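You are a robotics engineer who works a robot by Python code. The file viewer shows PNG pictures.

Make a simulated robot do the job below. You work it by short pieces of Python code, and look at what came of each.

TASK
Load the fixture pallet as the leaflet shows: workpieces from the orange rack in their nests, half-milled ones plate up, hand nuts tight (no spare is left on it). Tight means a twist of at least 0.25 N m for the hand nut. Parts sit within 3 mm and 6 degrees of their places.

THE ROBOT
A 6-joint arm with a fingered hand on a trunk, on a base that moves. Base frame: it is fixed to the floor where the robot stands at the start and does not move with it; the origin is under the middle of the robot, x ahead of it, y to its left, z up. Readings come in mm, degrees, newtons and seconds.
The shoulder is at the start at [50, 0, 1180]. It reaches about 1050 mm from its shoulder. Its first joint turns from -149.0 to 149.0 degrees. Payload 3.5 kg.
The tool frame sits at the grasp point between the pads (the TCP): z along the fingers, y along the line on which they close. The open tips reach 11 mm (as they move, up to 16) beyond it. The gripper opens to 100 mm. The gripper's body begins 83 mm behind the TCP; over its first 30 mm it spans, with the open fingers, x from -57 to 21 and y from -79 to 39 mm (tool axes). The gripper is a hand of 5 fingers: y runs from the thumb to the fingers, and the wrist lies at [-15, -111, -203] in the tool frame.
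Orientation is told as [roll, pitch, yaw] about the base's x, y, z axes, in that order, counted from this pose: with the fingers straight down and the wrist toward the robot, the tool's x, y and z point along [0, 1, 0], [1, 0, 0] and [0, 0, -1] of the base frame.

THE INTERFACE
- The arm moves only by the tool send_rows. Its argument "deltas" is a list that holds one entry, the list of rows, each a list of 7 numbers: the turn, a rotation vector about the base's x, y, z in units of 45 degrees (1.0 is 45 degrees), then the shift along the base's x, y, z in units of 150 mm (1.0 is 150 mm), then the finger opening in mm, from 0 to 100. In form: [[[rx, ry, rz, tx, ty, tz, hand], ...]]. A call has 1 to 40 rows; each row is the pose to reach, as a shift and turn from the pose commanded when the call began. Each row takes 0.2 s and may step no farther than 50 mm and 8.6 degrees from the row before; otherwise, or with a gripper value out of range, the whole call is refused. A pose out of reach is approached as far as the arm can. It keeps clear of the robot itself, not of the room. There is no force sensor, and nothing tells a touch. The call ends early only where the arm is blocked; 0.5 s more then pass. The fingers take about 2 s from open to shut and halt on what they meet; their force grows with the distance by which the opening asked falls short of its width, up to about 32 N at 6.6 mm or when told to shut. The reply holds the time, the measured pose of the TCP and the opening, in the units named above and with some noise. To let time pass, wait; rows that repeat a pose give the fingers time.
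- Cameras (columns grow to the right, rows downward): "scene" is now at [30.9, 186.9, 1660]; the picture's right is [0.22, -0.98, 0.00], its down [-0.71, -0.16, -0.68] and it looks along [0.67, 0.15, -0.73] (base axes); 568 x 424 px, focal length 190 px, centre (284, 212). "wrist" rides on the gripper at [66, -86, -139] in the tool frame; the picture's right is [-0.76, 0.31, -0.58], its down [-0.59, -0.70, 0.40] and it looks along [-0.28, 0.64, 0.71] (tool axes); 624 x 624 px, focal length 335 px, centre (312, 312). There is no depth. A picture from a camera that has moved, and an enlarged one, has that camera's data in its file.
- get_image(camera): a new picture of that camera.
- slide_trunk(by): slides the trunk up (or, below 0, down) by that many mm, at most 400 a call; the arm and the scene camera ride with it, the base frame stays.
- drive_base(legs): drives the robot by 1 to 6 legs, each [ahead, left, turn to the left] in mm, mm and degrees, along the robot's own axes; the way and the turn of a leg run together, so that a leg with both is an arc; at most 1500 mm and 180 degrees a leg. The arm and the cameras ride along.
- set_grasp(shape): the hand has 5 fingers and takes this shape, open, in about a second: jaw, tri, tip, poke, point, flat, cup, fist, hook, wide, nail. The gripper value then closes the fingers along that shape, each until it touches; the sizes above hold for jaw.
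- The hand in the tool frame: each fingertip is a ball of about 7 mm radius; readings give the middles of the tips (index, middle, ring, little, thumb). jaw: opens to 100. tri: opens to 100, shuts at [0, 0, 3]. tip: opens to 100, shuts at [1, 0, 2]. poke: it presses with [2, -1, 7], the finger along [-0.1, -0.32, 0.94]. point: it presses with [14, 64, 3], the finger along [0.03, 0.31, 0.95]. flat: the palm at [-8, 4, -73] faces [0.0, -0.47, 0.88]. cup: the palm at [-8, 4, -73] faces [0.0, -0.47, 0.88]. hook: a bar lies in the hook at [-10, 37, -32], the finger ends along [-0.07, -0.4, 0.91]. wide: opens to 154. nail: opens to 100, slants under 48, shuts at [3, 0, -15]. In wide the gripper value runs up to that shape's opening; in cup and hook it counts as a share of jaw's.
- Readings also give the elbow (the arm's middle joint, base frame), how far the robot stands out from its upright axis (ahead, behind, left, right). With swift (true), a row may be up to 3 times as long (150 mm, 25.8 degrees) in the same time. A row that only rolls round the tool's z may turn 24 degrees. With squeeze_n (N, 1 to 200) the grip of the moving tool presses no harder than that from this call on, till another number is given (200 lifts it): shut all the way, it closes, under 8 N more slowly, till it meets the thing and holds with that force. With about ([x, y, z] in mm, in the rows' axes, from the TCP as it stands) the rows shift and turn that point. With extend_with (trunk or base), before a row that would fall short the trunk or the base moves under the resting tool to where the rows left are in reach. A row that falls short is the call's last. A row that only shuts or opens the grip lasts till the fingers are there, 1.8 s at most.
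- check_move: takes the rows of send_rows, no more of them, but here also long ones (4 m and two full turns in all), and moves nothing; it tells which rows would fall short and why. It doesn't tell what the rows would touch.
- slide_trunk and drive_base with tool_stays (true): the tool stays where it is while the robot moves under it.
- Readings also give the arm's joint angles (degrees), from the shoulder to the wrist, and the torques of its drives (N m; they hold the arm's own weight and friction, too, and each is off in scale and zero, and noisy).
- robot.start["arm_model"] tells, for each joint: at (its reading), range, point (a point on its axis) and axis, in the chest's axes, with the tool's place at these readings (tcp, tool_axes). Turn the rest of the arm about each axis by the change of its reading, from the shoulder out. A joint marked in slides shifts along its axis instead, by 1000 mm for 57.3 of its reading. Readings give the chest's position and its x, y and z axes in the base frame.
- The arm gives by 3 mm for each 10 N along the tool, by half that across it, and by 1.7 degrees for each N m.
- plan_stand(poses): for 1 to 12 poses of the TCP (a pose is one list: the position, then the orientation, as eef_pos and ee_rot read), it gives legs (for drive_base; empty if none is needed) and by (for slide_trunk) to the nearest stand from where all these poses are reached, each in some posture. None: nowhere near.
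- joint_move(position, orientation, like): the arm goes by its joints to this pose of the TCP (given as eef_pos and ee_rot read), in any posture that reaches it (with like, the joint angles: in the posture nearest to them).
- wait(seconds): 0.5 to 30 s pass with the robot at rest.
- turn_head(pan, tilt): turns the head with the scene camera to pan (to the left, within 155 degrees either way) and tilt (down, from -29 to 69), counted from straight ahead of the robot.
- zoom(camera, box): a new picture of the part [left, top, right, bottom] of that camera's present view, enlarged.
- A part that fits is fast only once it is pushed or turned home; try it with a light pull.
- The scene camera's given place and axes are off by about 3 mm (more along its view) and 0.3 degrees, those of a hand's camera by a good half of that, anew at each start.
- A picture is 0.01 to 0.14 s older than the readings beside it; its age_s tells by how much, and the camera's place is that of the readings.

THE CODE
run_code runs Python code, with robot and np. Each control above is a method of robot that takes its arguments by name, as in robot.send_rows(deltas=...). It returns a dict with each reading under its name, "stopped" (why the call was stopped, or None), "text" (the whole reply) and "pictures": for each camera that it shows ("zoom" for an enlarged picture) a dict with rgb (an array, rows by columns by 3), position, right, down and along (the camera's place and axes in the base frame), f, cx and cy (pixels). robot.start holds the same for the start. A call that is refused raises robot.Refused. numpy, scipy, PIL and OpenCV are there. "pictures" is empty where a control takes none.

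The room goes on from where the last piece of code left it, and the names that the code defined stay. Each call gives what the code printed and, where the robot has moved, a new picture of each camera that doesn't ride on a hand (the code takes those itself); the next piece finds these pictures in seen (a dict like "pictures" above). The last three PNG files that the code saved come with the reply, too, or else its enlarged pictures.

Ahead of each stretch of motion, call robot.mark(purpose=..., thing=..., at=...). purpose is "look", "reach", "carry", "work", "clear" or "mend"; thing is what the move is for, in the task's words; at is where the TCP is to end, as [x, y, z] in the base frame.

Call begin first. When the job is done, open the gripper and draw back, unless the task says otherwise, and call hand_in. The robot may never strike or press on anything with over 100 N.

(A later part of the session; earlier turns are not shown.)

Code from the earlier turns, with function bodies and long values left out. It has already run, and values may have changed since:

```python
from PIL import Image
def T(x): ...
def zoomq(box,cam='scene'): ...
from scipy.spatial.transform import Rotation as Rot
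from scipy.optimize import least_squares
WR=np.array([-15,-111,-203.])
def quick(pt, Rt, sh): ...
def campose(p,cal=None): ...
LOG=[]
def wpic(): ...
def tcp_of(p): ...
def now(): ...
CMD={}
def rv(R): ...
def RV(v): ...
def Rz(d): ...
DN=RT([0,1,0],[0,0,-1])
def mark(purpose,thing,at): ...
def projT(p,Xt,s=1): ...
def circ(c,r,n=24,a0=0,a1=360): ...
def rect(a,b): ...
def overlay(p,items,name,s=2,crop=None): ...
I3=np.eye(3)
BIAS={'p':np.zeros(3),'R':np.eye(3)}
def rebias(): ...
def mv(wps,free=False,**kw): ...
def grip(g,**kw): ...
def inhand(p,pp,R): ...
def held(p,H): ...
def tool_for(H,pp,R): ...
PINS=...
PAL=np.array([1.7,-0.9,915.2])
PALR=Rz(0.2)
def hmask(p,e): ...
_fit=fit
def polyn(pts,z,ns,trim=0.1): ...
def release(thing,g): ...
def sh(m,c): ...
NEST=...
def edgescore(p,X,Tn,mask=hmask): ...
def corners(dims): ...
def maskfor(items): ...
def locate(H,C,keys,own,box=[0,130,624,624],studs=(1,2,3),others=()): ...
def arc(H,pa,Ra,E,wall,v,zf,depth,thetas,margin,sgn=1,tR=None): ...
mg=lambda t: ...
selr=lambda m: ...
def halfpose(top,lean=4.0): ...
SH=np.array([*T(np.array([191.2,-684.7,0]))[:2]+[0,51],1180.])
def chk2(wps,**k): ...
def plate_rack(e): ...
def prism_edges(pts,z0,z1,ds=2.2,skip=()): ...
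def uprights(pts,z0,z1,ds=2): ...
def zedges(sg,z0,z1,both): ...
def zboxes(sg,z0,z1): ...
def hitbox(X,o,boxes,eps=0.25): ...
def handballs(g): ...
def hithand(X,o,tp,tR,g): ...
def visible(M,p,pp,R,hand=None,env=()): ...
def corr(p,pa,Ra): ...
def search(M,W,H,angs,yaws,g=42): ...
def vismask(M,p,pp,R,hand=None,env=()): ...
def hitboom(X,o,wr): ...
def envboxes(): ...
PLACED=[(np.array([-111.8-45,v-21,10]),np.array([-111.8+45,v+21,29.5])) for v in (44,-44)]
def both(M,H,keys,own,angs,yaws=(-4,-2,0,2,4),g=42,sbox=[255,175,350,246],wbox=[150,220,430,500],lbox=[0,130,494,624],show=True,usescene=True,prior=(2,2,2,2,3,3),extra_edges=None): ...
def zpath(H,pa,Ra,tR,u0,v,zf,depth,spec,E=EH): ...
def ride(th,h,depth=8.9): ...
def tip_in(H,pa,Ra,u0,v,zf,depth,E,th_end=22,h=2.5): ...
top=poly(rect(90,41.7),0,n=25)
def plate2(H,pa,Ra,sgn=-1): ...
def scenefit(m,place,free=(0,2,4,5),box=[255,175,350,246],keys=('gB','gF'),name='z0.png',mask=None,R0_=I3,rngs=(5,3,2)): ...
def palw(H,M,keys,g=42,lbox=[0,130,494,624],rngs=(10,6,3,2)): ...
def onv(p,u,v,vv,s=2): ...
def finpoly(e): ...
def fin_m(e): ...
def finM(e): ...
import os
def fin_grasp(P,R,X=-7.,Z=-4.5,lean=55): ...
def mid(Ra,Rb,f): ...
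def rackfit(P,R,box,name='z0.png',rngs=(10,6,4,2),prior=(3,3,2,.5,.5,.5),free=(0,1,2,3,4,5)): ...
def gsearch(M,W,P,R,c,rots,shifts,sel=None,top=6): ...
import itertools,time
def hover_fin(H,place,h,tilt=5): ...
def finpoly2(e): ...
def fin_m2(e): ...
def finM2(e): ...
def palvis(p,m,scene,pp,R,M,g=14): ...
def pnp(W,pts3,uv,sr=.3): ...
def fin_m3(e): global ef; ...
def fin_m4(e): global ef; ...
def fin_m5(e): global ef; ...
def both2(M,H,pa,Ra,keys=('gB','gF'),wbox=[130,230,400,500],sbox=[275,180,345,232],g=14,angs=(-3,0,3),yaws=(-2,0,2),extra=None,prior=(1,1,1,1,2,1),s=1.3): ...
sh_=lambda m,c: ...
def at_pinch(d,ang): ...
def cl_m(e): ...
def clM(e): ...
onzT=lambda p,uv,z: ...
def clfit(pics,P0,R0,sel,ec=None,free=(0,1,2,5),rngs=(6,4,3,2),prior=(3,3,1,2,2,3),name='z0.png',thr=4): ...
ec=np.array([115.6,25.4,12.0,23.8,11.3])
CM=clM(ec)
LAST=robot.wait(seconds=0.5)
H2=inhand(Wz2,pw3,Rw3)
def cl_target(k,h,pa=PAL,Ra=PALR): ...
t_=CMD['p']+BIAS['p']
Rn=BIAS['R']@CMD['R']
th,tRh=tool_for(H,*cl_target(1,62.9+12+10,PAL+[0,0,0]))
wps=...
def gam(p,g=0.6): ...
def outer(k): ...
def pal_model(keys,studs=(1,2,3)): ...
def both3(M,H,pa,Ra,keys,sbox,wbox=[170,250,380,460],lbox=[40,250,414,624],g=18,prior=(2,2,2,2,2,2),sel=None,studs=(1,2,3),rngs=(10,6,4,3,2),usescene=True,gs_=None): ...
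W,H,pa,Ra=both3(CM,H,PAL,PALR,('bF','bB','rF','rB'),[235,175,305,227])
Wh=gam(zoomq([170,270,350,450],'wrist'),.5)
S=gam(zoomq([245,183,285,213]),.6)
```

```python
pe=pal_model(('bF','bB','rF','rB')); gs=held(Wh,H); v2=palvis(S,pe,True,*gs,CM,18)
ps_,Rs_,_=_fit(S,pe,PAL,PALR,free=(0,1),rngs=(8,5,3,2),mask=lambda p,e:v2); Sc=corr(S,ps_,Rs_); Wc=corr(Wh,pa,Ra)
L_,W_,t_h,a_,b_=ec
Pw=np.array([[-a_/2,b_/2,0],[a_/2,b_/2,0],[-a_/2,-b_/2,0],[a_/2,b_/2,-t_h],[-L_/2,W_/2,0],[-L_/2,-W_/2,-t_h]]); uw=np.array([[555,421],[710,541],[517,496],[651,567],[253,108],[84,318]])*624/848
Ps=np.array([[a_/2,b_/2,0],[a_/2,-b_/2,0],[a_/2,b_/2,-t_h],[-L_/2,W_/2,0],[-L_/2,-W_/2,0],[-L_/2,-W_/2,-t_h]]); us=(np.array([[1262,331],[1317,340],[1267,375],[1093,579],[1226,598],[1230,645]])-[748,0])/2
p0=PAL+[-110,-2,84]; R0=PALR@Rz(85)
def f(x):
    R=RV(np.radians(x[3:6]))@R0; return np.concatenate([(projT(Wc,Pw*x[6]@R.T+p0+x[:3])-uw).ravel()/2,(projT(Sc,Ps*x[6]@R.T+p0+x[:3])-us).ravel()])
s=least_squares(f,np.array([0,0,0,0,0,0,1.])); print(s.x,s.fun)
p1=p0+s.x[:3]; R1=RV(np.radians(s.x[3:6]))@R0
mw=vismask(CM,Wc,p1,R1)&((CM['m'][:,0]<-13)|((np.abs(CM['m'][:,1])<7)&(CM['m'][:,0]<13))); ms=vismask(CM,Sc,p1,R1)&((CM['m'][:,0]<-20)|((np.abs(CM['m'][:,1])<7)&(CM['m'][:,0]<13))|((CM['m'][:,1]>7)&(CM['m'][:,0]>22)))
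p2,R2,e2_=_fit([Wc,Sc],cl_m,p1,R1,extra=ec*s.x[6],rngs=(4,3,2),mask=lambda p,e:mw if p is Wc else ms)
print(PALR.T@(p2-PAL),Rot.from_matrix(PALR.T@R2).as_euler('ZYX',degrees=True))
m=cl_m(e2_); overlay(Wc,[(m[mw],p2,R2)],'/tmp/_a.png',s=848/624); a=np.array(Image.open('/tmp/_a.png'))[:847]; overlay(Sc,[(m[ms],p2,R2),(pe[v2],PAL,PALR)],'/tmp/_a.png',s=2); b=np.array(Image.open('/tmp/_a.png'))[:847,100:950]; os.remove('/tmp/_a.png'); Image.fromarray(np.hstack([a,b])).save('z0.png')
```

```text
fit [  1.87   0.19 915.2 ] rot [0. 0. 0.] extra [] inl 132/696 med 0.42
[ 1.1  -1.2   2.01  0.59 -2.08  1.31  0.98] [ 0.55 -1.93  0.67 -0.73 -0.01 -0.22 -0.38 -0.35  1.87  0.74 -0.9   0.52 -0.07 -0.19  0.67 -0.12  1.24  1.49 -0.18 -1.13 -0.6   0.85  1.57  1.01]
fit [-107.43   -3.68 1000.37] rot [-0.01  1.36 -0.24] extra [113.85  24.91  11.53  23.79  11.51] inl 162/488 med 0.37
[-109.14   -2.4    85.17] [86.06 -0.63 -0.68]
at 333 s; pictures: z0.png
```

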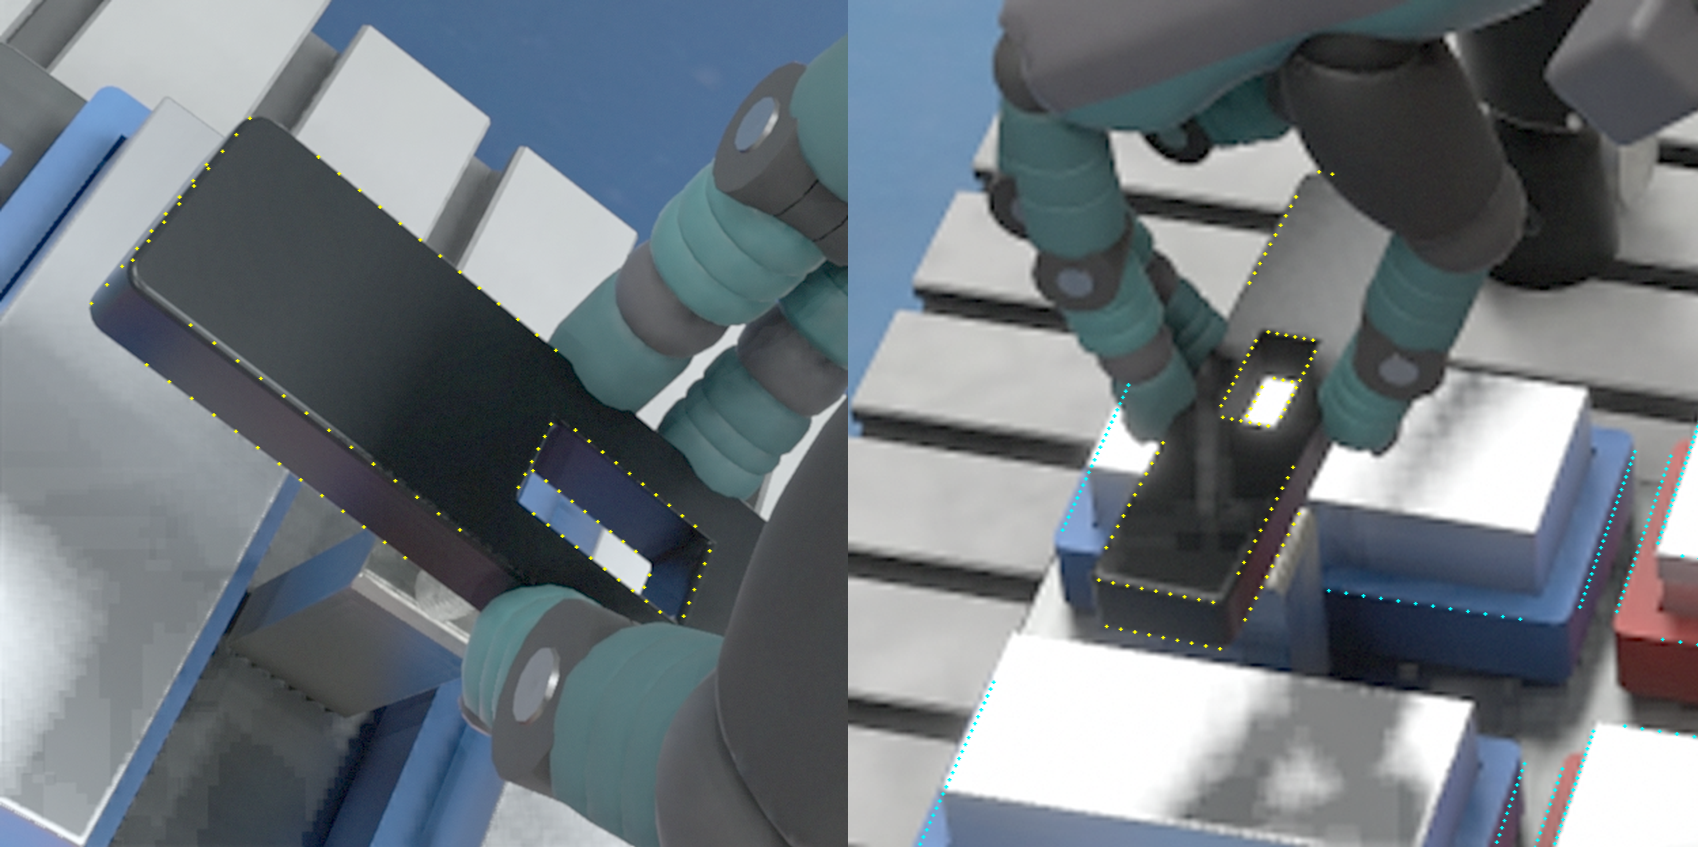

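```python
ec=np.array([113.85,24.9,11.5,23.8,11.5]); CM=clM(ec)
Q=PALR@Ra.T; H=inhand(Wh,pa+Q.T@(p2-PAL),Q.T@R2); print(H[0],[H[1].T@(np.array(q)-H[0]) for q in np.array(LAST['fingertips'])[[0,1,4]]])
rebias()
t1,tR1=tool_for(H,*cl_target(1,79,pa,Ra)); t2,_=tool_for(H,*cl_target(1,54.5,pa,Ra))
mv([(t1,tR1,None,3),(t1-[0,0,1],tR1,None,1),(t2,tR1,None,6)],astep=2,ease=False)
selc=lambda m:(m[:,0]<-13)|((np.abs(m[:,1])<7)&(m[:,0]<13))
W,H,pa,Ra=both3(CM,H,pa,Ra,('bF','bB','rF','rB'),[240,180,300,225],sel=selc,rngs=(6,4,3,2),prior=(1.5,1.5,1,1,1,2))
```

```text
[ 0.91 -2.52 -0.37] [array([-8.62, 16.71, -3.5 ]), array([ 8.61, 16.59, -2.81]), array([  1.1 , -16.7 ,  -3.02])]
at [-114.1    -1.65  970.38] miss [-0.61 -0.16 -0.61] rot miss [-0.04 -0.08 -0.09] gap 16.1 q [-26.3, 89.4, 0.0, 17.0, 35.9, -75.4, -72.4] t 334.6
fit [-111.99   -0.65  969.94] rot [0.23 0.12 0.01] extra [] inl 123/488 med 0.40
pal [-0.1  -1.02  0.76] [-0.13  0.23  0.09] wrist only [-113.54    0.64   54.84] both [-113.69    0.65   54.74] ZYX [93.72  0.54 -2.98] H [ 0.2  -2.21 -0.82]
at 335 s; pictures: scene, z0.png
```

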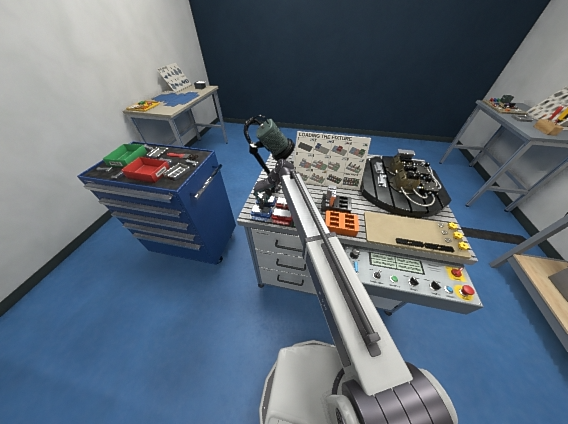

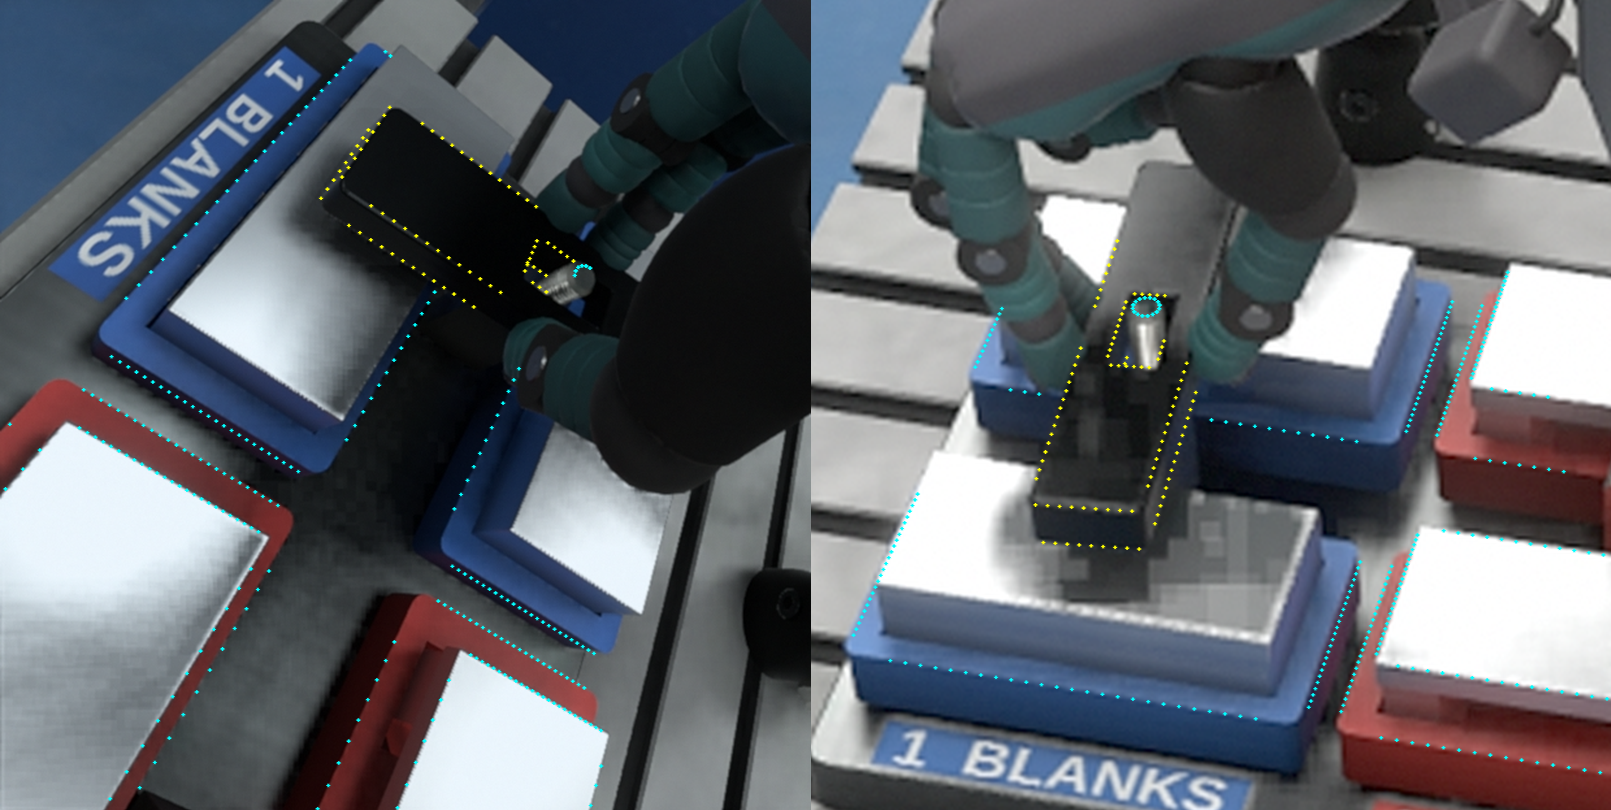

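```python
rebias()
pp_,R_=held(W,H); pt,Rt=cl_target(1,53.5,pa,Ra); Rt=mid(R_,Rt,0.8)
t1,tR1=tool_for(H,pt+[-0.2,0,0],Rt)
mv([(t1,tR1,None,1.2),(t1-[0,0,0.5],tR1,None,.5),(t1-[0,0,7.5],tR1,None,3)],astep=2,ease=False)
W,H,pa,Ra=both3(CM,H,pa,Ra,('bF','bB','rF','rB'),[240,180,300,225],sel=selc,rngs=(10,6,4,3,2),prior=(1.5,1.5,1,1,1,3)); print(LAST['joint torques'],LOG[-2][0]['joint torques'])
```

```text
at [-113.21   -1.59  961.89] miss [-0.77  0.58  0.16] rot miss [-0.32  0.01  0.32] gap 16.1 q [-25.8, 88.4, 0.0, 16.5, 38.1, -72.5, -71.9] t 336.2
fit [-109.95   -1.72  961.33] rot [ 0.05  1.3  -0.09] extra [] inl 109/488 med 0.38
pal [-1.22  0.28  0.8 ] [-0.03  0.15  0.06] wrist only [-110.32   -0.59   48.1 ] both [-111.65   -0.43   46.13] ZYX [91.32  0.68 -0.72] H [-0.04 -2.12 -0.66]
[0.16, 22.42, 1.83, -0.71, 0.92, 0.15, 0.06] [0.11, 24.0, 1.55, 0.16, 1.02, 0.01, 0.14]
at 336 s; pictures: scene, z0.png
```

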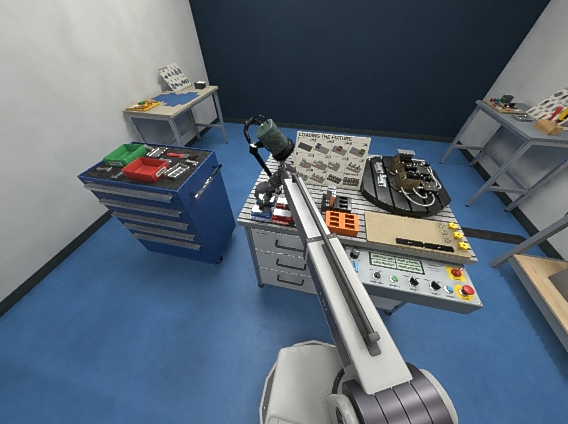

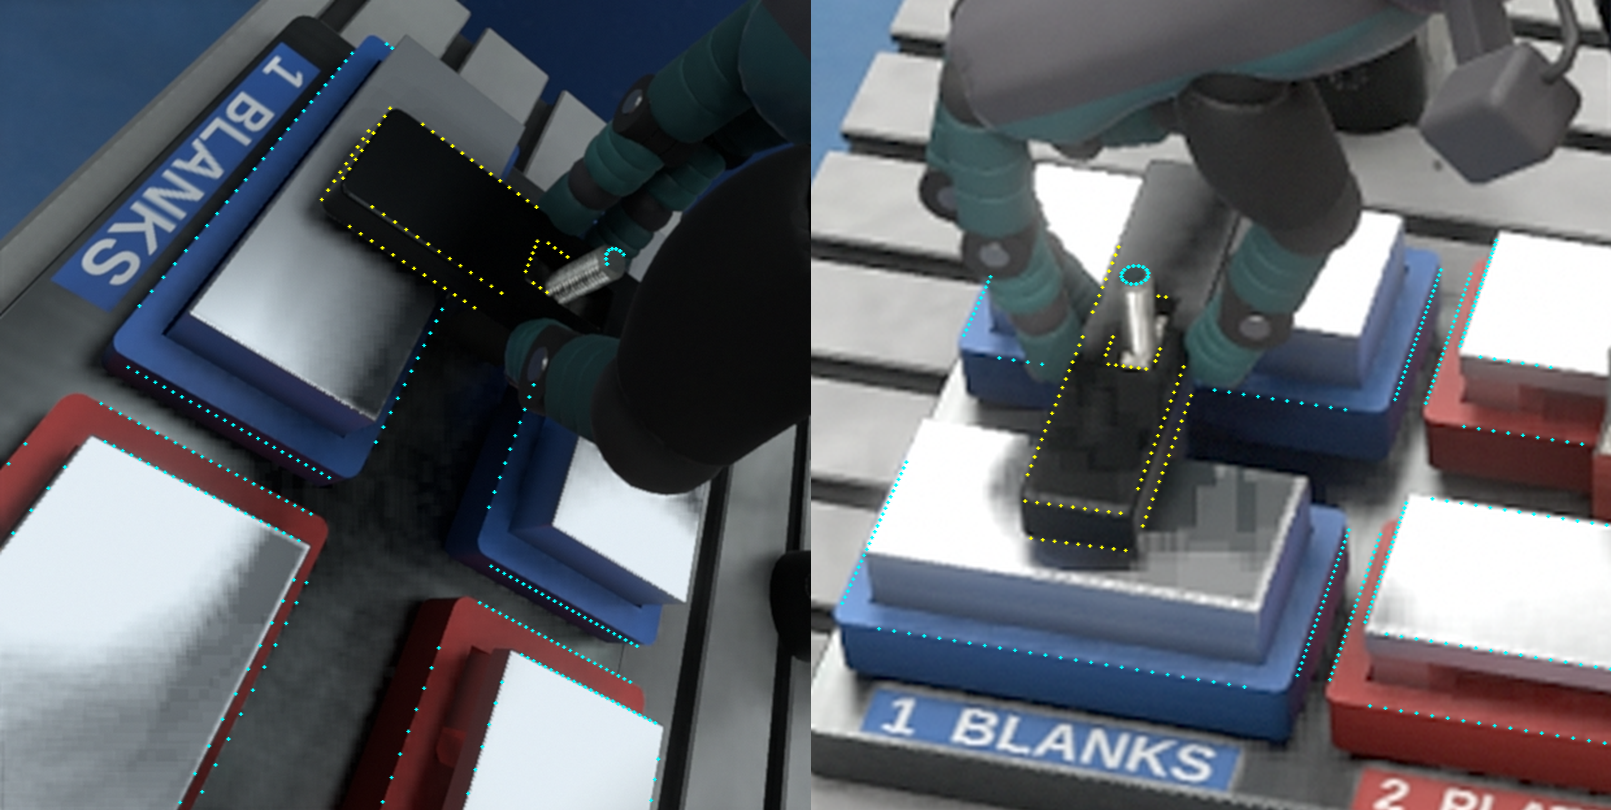

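```python
rebias(); t_,tR_=now()
mv([(t_+[0,0.2,-5.2],Rz(-0.8)@tR_,None,2)],ease=False)
p_=release('clamp bar',46)
PLACED.append((np.array([-124.3,-57,29.8]),np.array([-99.3,57,41.3])))
Rn=BIAS['R']@CMD['R']
C2=np.array([613.3,-81.3,924.5]); pre=C2+[0,-1,32]
wps=[(p_+[0,0,22],None,46,15),(p_+[8,-2,50],None,46,30),([150,-25,1020],mid(Rn,DN,.38),48),([400,-48,1000],mid(Rn,DN,.82),48),(pre+[-35,3,18],DN,48),(pre,DN,48,22)]
c_=chk2([(np.array(w[0],float)-BIAS['p'],)+w[1:] for w in wps],step=45); print(c_)
if 'every' in c_[1]:
    mv(wps[:2],ease=False)
    mark('reach','clamp bar',C2)
    mv(wps[2:],step=45)
    topC=np.vstack([polyn(rect(ec[0],ec[1]),0,[36,9,36,9],.07),polyn(rect(ec[3],ec[4]),0,[10,6,10,6],.12)])
    print(scenefit(topC,[-111.8,0,41.3],free=(0,1,5),keys=('gB','gF'),R0_=Rz(90),name='z1.png'))
    Wz=zoomq([150,250,400,500],'wrist')
    pw,Rw,_=clfit([Wz],C2,I3,[lambda m:m[:,0]<14],free=(0,1,2,5),prior=(4,4,3,1,1,2),rngs=(12,8,4,3,2))
```

```text
at [-112.08   -1.41  959.74] miss [ 1.13 -0.02  3.05] rot miss [ 0.09 -0.22 -0.22] gap 16.1 q [-25.9, 88.2, 0.0, 16.4, 37.7, -71.7, -71.2] t 337.1
grip gap 48.1 tips [[8.6, 31.1, 3.9], [-9.2, 30.4, 4.1], [-24.6, -17.4, -42.4], [-32.0, -17.5, -50.7], [0.1, -31.4, 2.8]] at [-111.48   -0.78  956.25] t 338.8
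(21, 'every row is in reach')
at [-104.99   -2.85 1007.67] miss [0.22 0.54 0.98] rot miss [ 0.13 -0.1  -0.22] gap 48.1 q [-25.4, 91.8, 0.0, 16.1, 37.2, -74.8, -69.3] t 339.9
at [614.11 -83.97 956.54] miss [ 0.81 -1.67  0.04] rot miss [-0.12  0.06 -0.13] gap 48.9 q [30.2, 87.9, 0.0, 4.8, 21.4, -56.7, -37.0] t 344.7
off [-1.21  1.73 -0.  ] rot [ 0.    0.   -1.72]
[-1.21  1.73 -0.  ]
fit [612.33 -82.77 928.06] rot [0.   0.   0.05] extra [] inl 102/244 med 0.32
at 345 s; pictures: scene, z1.png, z0.png
```

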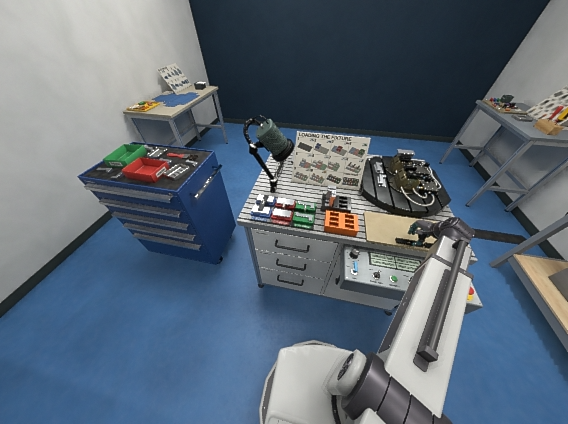

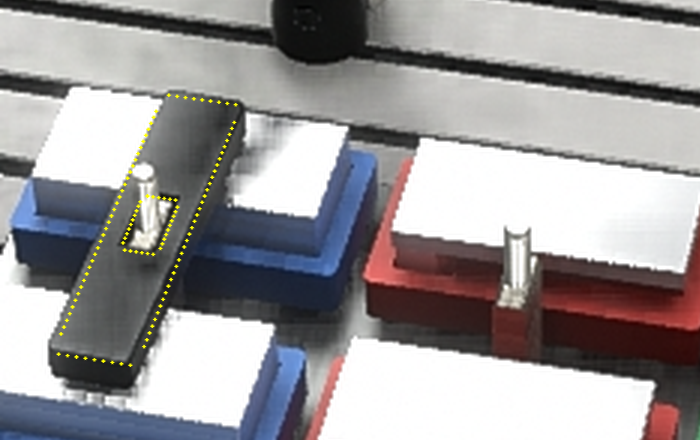

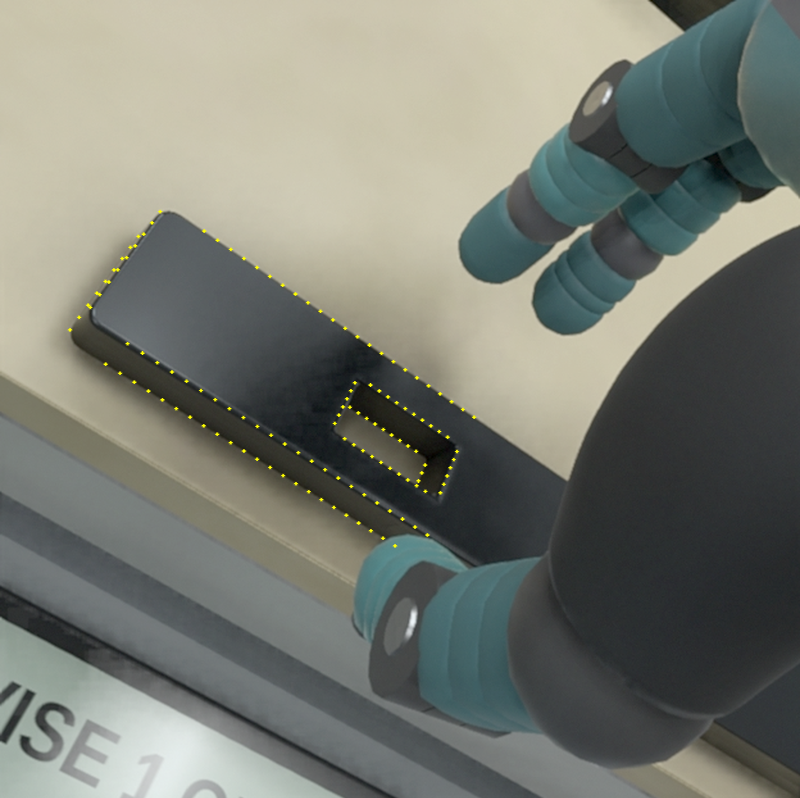

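```python
def clcheck(k,box,keys,name='z1.png'):
    S=gam(zoomq(box),.7); pe=pal_model(keys,studs=(k,)); o=T(campose(S)[0]); X=pe[:,:3]@PALR.T+PAL; v=~hitbox(X+[0,0,.6],o,envboxes(),0)
    ps_,Rs_,_=_fit(S,pe[v],PAL,PALR,free=(0,1),rngs=(6,4,3,2),verbose=False); Sc=corr(S,ps_,Rs_)
    p0,R0=cl_target(k,41.5); vm=vismask(CM,Sc,p0,R0)&~((np.abs(CM['m'][:,0])<13)&(np.abs(CM['m'][:,1])<7)&(CM['m'][:,2]<-1))
    p2,R2,_=_fit(Sc,CM['m'][vm],p0,R0,free=(0,1,5),rngs=(7,5,3,2),verbose=False)
    print('clamp',k,PALR.T@(p2-p0),np.degrees(rv(R2@R0.T)))
    c=projT(Sc,p2,2.5); x0=int(np.clip(c[0]-450,0,1420-900)); y0=int(np.clip(c[1]-380,0,1060-760))
    overlay(Sc,[(CM['m'][vm],p2,R2),(pe[v],PAL,PALR)],name,s=2.5,crop=(x0,y0,x0+900,y0+760))
clcheck(1,[244,192,284,222],('bF','bB','rF','rB'))
```

```text
clamp 1 [-1.16  0.7   0.  ] [ 0.    0.   -1.68]
at 345 s; pictures: z1.png
```

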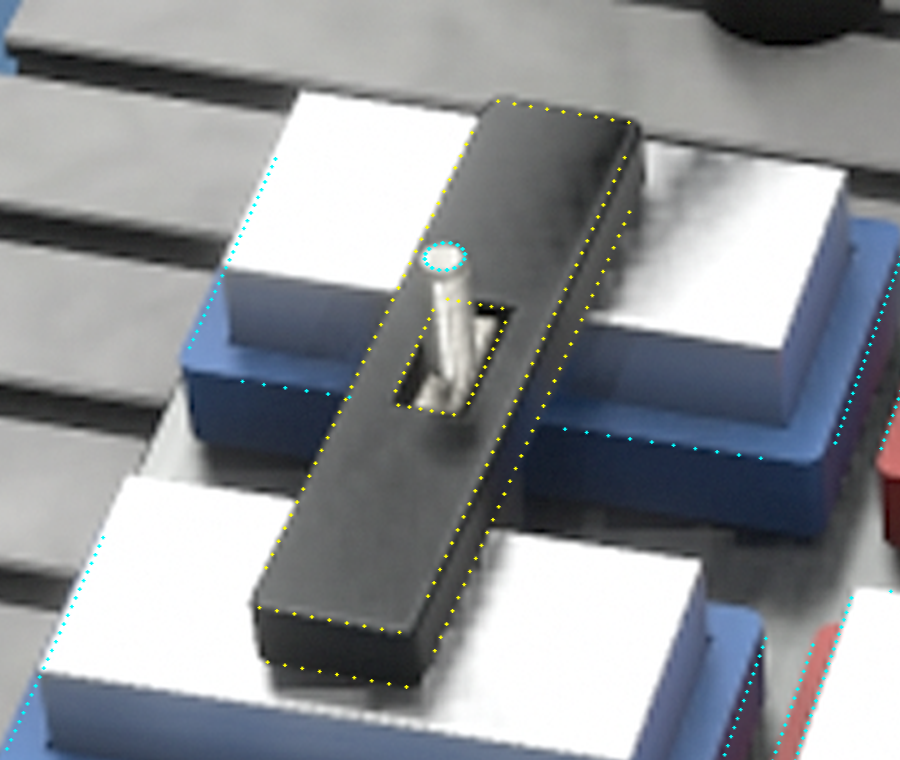

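```python
def grip_clamp(pw,Rw,dz=-2.4):
    rebias(); tq0=LAST['joint torques']
    g0=pw+[0.3,-0.8,dz]; Rg=Rw@DN
    mv([(g0+[0,0,9],Rg,None,12),(g0,Rg,None,5)],ease=False); print(tq0,LAST['joint torques'],LAST['fingertips'])
    grip(0); r=robot.wait(seconds=1.0); print(r['finger_gap'],r['fingertips'],r['joint torques'])
    return g0
g0=grip_clamp(pw,Rw)
mark('carry','clamp bar',PAL+[0,0,42])
mv([(g0+[-2,1,18],None,0,7)],ease=False); print(LAST['fingertips'])
Wz=zoomq([150,250,400,500],'wrist'); H=(np.array([0.3,-2.2,-0.5]),DN.T)
pw2,Rw2,_=clfit([Wz],*held(Wz,H),[selc],free=(0,1,2,3,4,5),prior=(3,3,3,2,2,3),rngs=(14,8,4,3,2))
H=inhand(Wz,pw2,Rw2); print([H[1].T@(np.array(q)-H[0]) for q in np.array(LAST['fingertips'])[[0,1,4]]],np.degrees(rv(Rw2)))
```

```text
at [612.17 -82.81 927.03] miss [-0.46  0.76  1.37] rot miss [ 0.01  0.08 -0.24] gap 48.9 q [30.1, 84.9, 0.0, 4.9, 22.2, -53.7, -38.2] t 345.8
[-0.08, 15.82, 1.78, -0.92, 0.36, 0.43, 0.09] [-0.25, 14.06, 1.82, -2.3, 0.36, 0.15, 0.09] [[8.5, 29.5, 3.7], [-9.3, 31.5, 3.2], [-24.9, -16.9, -41.3], [-34.0, -16.4, -49.3], [-0.6, -32.1, 3.8]]
grip gap 23.6 tips [[8.2, 17.8, 4.2], [-9.4, 16.6, 3.4], [-23.9, -17.1, -42.5], [-33.2, -16.7, -50.9], [0.0, -17.7, 2.4]] at [611.34 -82.86 927.5 ] t 347.7
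17.5 [[9.0, 17.1, 3.7], [-14.9, 15.4, 3.2], [-22.7, -20.3, -53.3], [-31.3, -17.3, -62.0], [1.6, -18.3, 2.1]] [-1.04, 13.44, 1.82, -2.77, 0.25, -0.18, 0.06]
at [611.18 -82.45 943.87] miss [0.55 0.13 0.21] rot miss [ 0.22  0.05 -0.28] gap 16.6 q [29.9, 86.5, 0.0, 4.7, 21.7, -55.1, -37.4] t 349.8
[[9.9, 11.9, 3.7], [-4.3, 20.2, 4.1], [-23.1, -19.9, -54.5], [-31.4, -16.7, -62.7], [-11.5, -15.7, 0.3]]
fit [610.8  -85.97 946.24] rot [ 4.61  0.83 -2.39] extra [] inl 7/244 med 0.12
[array([-10.06,  14.46,  -7.42]), array([ 3.79, 23.3 , -8.31]), array([ 12.4 , -11.85,  -1.53])] [ 4.82  0.88 -2.62]
at 350 s; pictures: scene, z0.png
```

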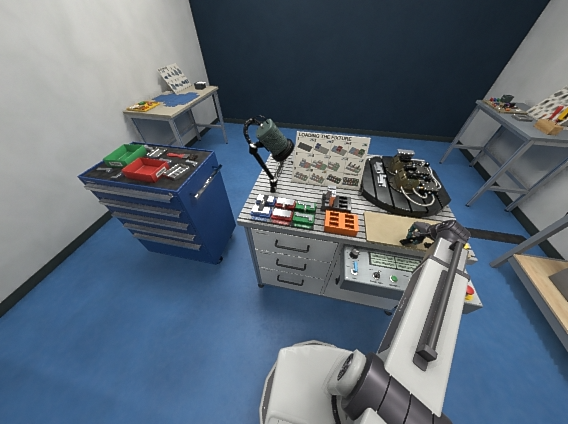

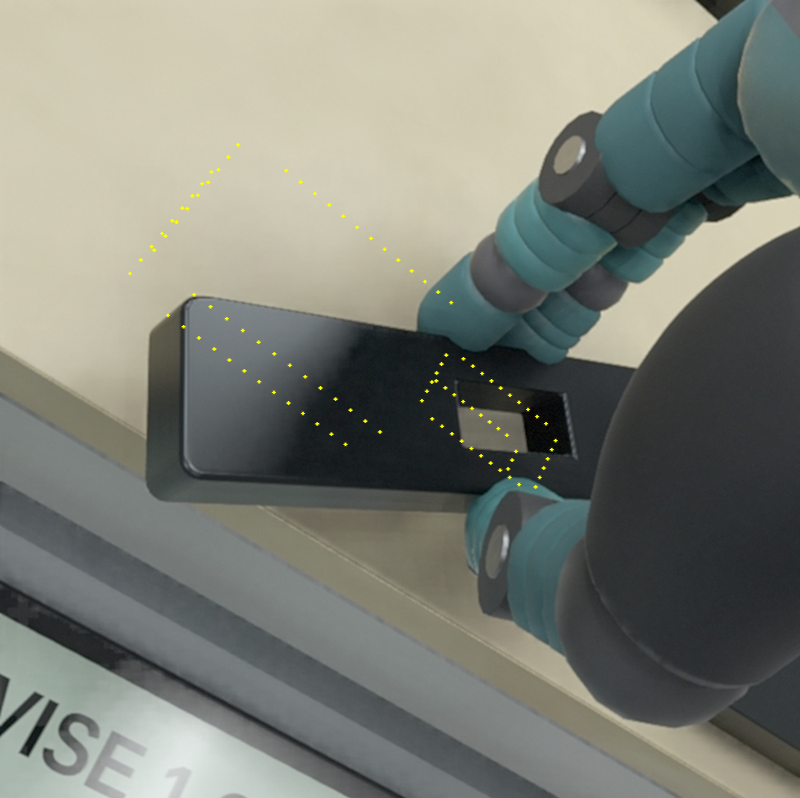

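```python
Wz=zoomq([150,250,400,500],'wrist'); t_,tR_=tcp_of(Wz)
Pw=np.array([[-a_/2,b_/2,0],[a_/2,b_/2,0],[a_/2,-b_/2,0],[-a_/2,-b_/2,0],[a_/2,b_/2,-11.5],[-56.9,12.45,0],[-56.9,-12.45,0],[-56.9,-12.45,-11.5]]); uw=np.array([[456,380],[565,393],[576,457],[462,448],[522,413],[184,294],[184,476],[146,498]])*624/800
def pts_fit(W,P,uv,p0,R0):
    f=lambda x:(projT(W,P@(RV(np.radians(x[3:]))@R0).T+p0+x[:3])-uv).ravel()
    s=least_squares(f,np.zeros(6)); print('rms',np.sqrt((s.fun**2).mean())); return p0+s.x[:3],RV(np.radians(s.x[3:]))@R0
p1,R1=pts_fit(Wz,Pw,uw,t_,Rz(25))
pw2,Rw2,_=clfit([Wz],p1,R1,[selc],free=(0,1,2,3,4,5),prior=(3,3,3,2,2,3),rngs=(6,4,3,2))
H=inhand(Wz,pw2,Rw2); print([H[1].T@(np.array(q)-H[0]) for q in np.array(LAST['fingertips'])[[0,1,4]]],Rot.from_matrix(Rw2).as_euler('ZYX',degrees=True),pw2)
S=zoomq([395,215,445,252]); Image.fromarray(S['rgb']).resize((1136,848),Image.LANCZOS).save('z1.png')
```

```text
rms 0.7443201428586274
fit [615.57 -82.48 945.48] rot [0.32 1.42 0.14] extra [] inl 69/244 med 0.32
[array([-6.25, 17.57, -5.14]), array([10.16, 17.94, -3.98]), array([ -1.15, -17.07,  -2.8 ])] [28.61  5.32 -2.35] [615.57 -82.48 945.48]
at 350 s; pictures: z0.png, z1.png
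```

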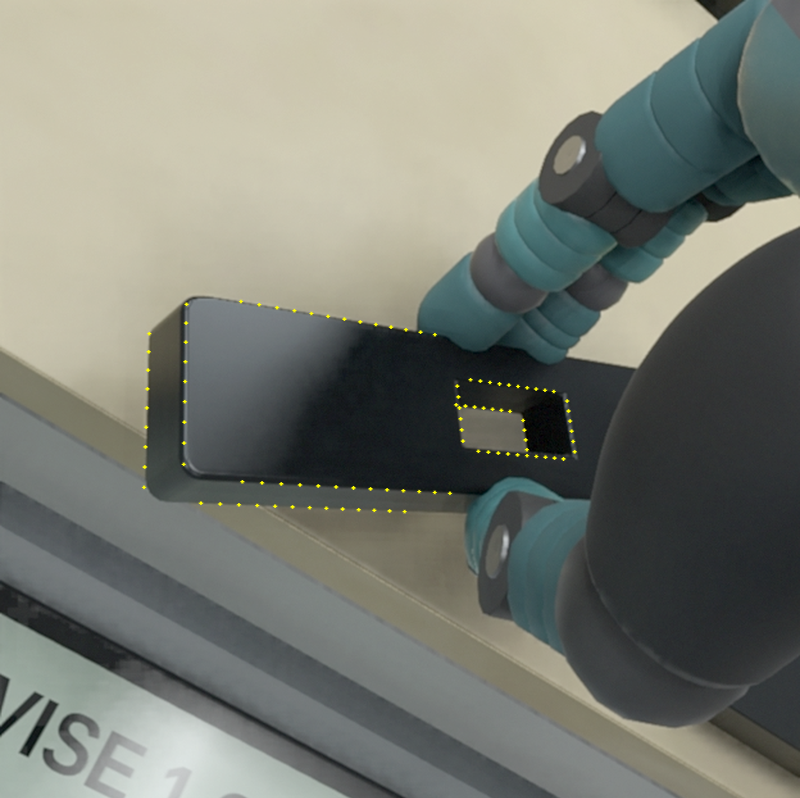

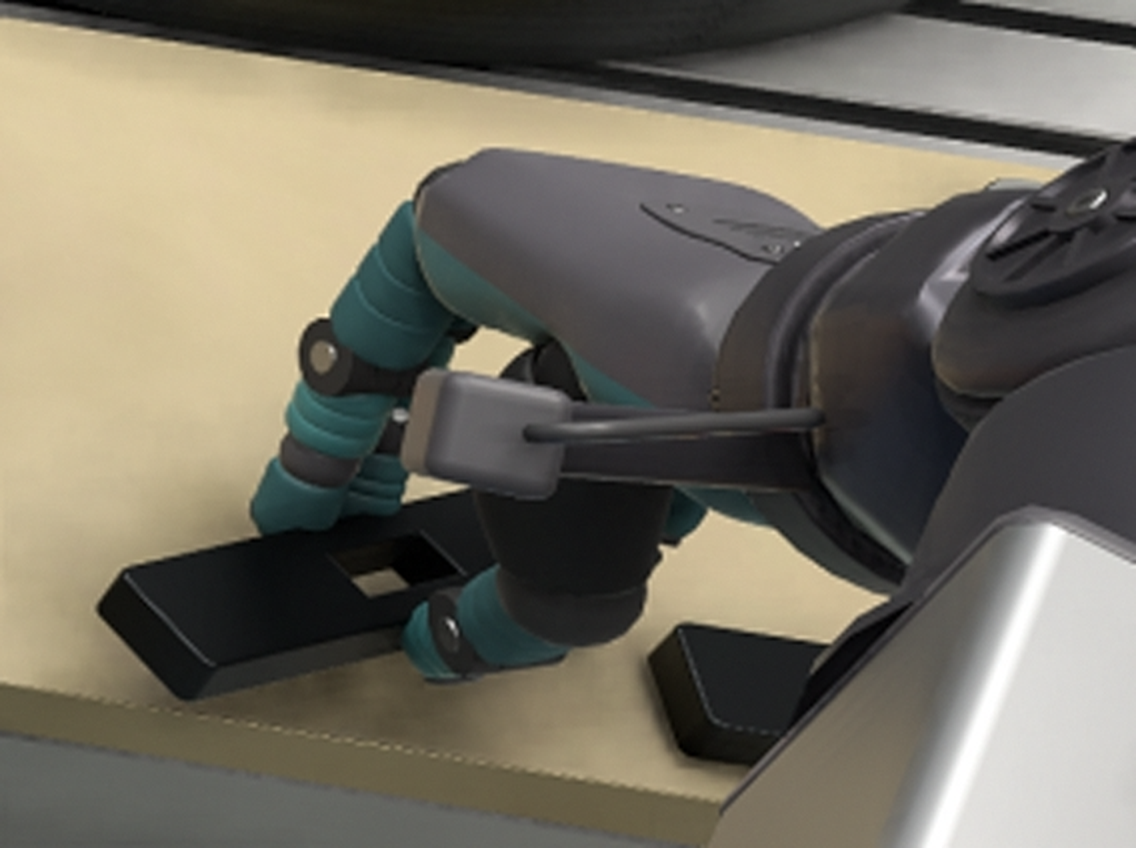

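```python
rebias(); t_,tR_=now()
mv([(t_+[-12,22,4],None,0,9)],ease=False,squeeze_n=18)
LAST=robot.wait(seconds=0.5); print(LAST['finger_gap'],LAST['fingertips'])
def clsearch(Wz,H,yaws=np.arange(-35,12,2.5)):
    gs=held(Wz,H); c=gs[0]
    res=gsearch(CM,Wz,gs[0],gs[1],c,[np.array([0,p_,y_],float) for y_ in yaws for p_ in (-4,0,4)],[np.array(x,float) for x in itertools.product((-4,-2,0,2,4),(-2,0,2),(0,))],sel=selc)
    pw2,Rw2,_=clfit([Wz],res[0][3],res[0][4],[selc],free=(0,1,2,3,4,5),prior=(3,3,2,2,2,3),rngs=(8,6,4,3,2))
    H=inhand(Wz,pw2,Rw2); print([H[1].T@(np.array(q)-H[0]) for q in np.array(LAST['fingertips'])[[0,1,4]]],Rot.from_matrix(Rw2).as_euler('ZYX',degrees=True),H[0]); return H
Wz=zoomq([150,250,400,500],'wrist'); H=clsearch(Wz,H)
```

```text
at [599.05 -58.44 948.44] miss [-0.13  2.01  0.57] rot miss [ 0.03 -0.01  0.03] gap 20.2 q [27.7, 87.1, 0.0, 5.5, 20.2, -54.8, -34.6] t 350.9
19.6 [[8.9, 16.9, 3.5], [-8.3, 17.7, 2.8], [-23.1, -19.9, -54.5], [-31.4, -16.7, -62.7], [-0.3, -18.8, 3.3]]
fit [598.86 -58.84 947.63] rot [ 0.93 -6.05 -2.94] extra [] inl 75/244 med 0.19
[array([-9.23, 17.13, -2.03]), array([ 7.95, 18.38, -1.54]), array([  0.93, -18.3 ,  -2.97])] [-1.74 -0.75 -1.31] [ 0.17 -0.41  0.85]
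at 351 s; pictures: scene, z0.png
```

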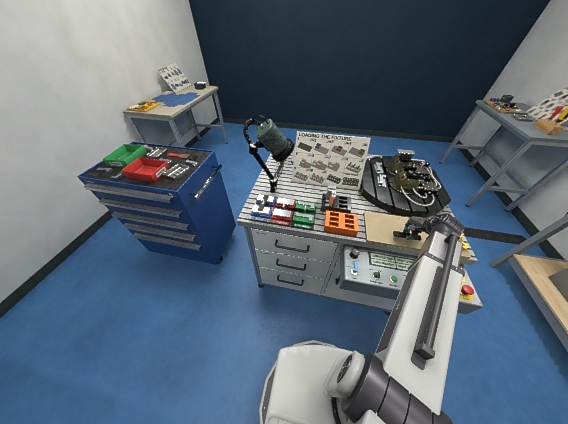

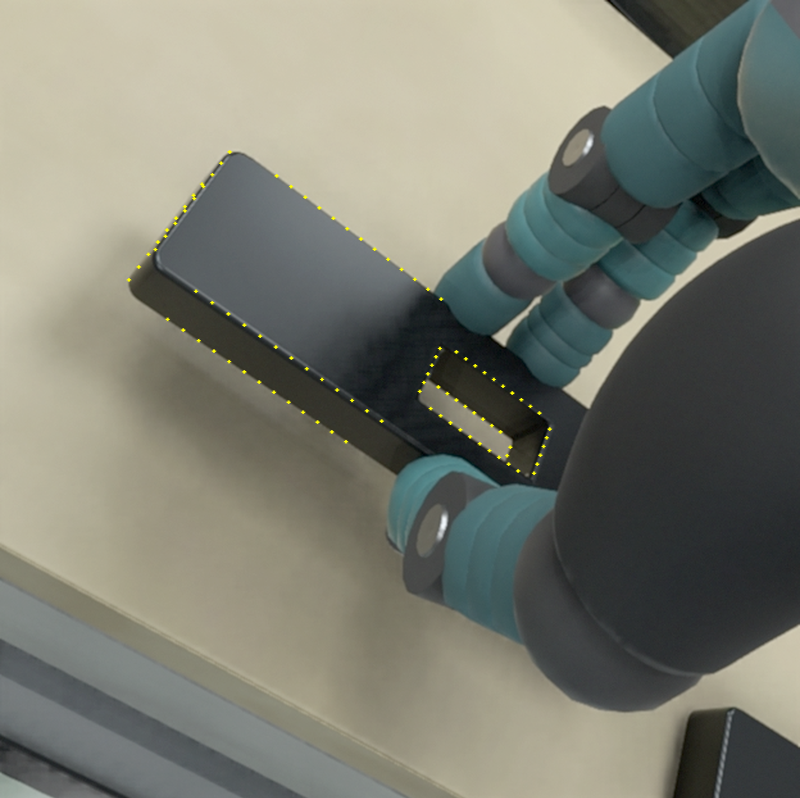

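```python
rebias(); t_=CMD['p']+BIAS['p']; Rn=BIAS['R']@CMD['R']
th,tRh=tool_for(H,*cl_target(2,62.9+11.5+9))
wps=[(t_+[-40,8,30],None,0),([410,-42,1003],mid(Rn,tRh,.22),0),([200,-25,1020],mid(Rn,tRh,.68),0),(th+[45,-3,16],tRh,0),(th,tRh,0,22)]
print([np.round(quick(np.array(w[0],float),w[1] if w[1] is not None else Rn,SH)) for w in wps]); c_=chk2([(np.array(w[0],float)-BIAS['p'],)+w[1:] for w in wps],step=32); print(c_)
if 'every' in c_[1]:
    mv(wps,step=32); print(LAST['fingertips'])
    W,H,pa,Ra=both3(CM,H,PAL,PALR,('bF','bB','rF','rB','gF','gB'),[252,178,312,223],sel=selc,rngs=(12,8,4,3,2),prior=(1.5,1.5,1,1,1,3))
```

```text
[array([565.,  90.,  57.]), array([550.,  93.,  62.]), array([618.,  94.,  75.]), array([720.,  93.,  85.]), array([735.,  91.,  82.])]
(21, 'every row is in reach')
at [   1.39   -1.   1001.35] miss [ 0.08 -0.27  1.89] rot miss [-0.16  0.06 -0.08] gap 19.7 q [-17.9, 91.5, 0.0, 14.6, 37.9, -81.9, -75.9] t 356.8
[[7.7, 17.4, 4.2], [-8.3, 17.7, 2.8], [-23.1, -19.9, -54.5], [-31.4, -16.7, -62.7], [-0.3, -18.8, 3.3]]
fit [  2.54  -1.65 996.78] rot [-0.75  0.38  0.6 ] extra [] inl 151/488 med 0.44
pal [-0.79  0.13  2.7 ] [-0.51 -0.21  0.17] wrist only [ 1.81 -0.97 83.06] both [ 0.83 -0.75 81.58] ZYX [89.96 -0.8   0.98] H [-0.24 -0.11  1.86]
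at 357 s; pictures: scene, z0.png
```

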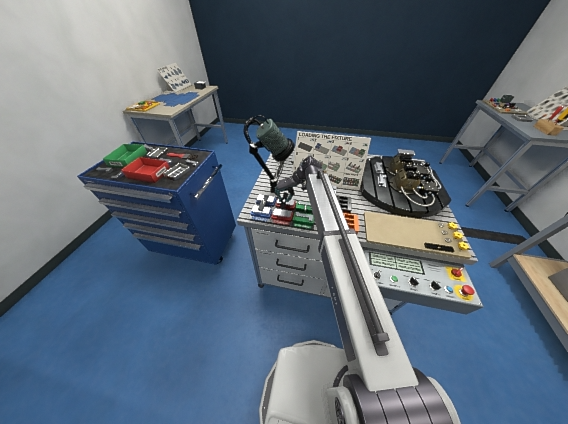

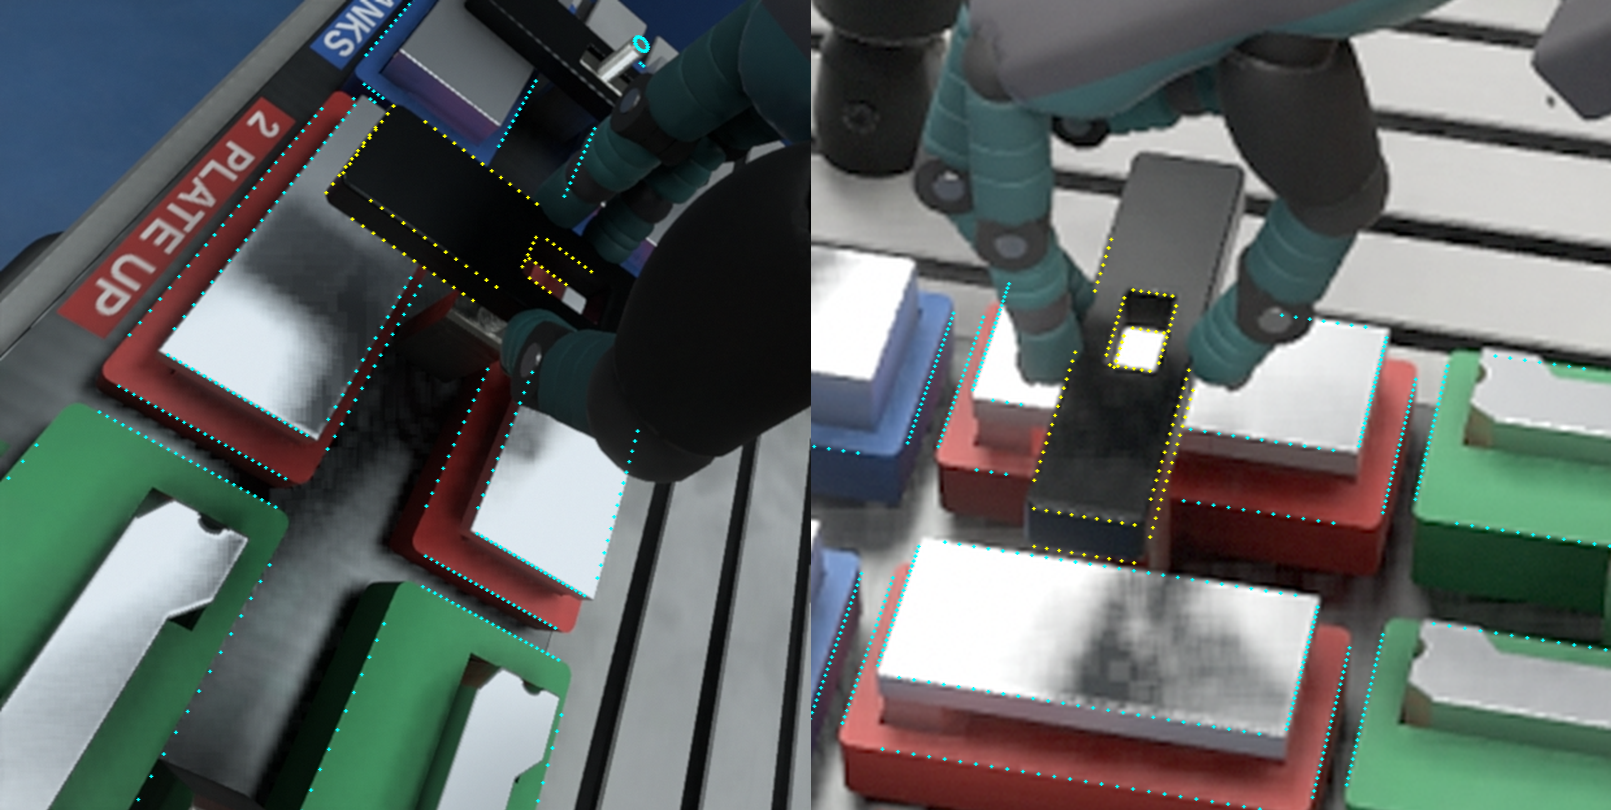

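```python
def seat_clamp(k,H,pa,Ra):
    rebias()
    t1,tR1=tool_for(H,*cl_target(k,78,pa,Ra)); t2,_=tool_for(H,*cl_target(k,54,pa,Ra)); t3,_=tool_for(H,*cl_target(k,41.2,pa,Ra))
    mv([(t1,tR1,None,3),(t2,tR1,None,7),(t3,tR1,None,3.5)],astep=2,ease=False); print(LAST['joint torques'],LOG[-2][0]['joint torques'],LAST['fingertips'])
seat_clamp(2,H,pa,Ra)
W,H,pa,Ra=both3(CM,H,pa,Ra,('bF','bB','rF','rB','gF','gB'),[252,182,312,227],sel=selc,rngs=(12,8,4,3,2),prior=(1.5,1.5,1.5,1,1,3))
```

```text
at [  0.18  -1.3  958.66] miss [-0.49 -0.72 -2.31] rot miss [ 0.22 -0.09  0.29] gap 20.5 q [-18.2, 88.5, 0.0, 14.8, 37.3, -80.3, -77.2] t 359.0
[-1.13, 18.95, 1.71, -0.05, 0.88, -0.01, 0.09] [0.01, 21.99, 1.81, 1.33, 1.17, -0.13, 0.08] [[7.7, 17.4, 4.2], [-8.3, 17.7, 2.8], [-23.1, -19.9, -54.5], [-31.4, -16.7, -62.7], [0.6, -19.3, 2.2]]
fit [  1.41  -1.26 958.19] rot [0.23 1.15 0.13] extra [] inl 123/488 med 0.50
pal [-1.55 -0.49 -0.69] [-0.2  -0.05  0.15] wrist only [ 1.22 -0.38 45.19] both [-0.29 -0.36 42.99] ZYX [89.72 -1.08  0.44] H [0.24 0.36 1.17]
at 359 s; pictures: scene, z0.png
```

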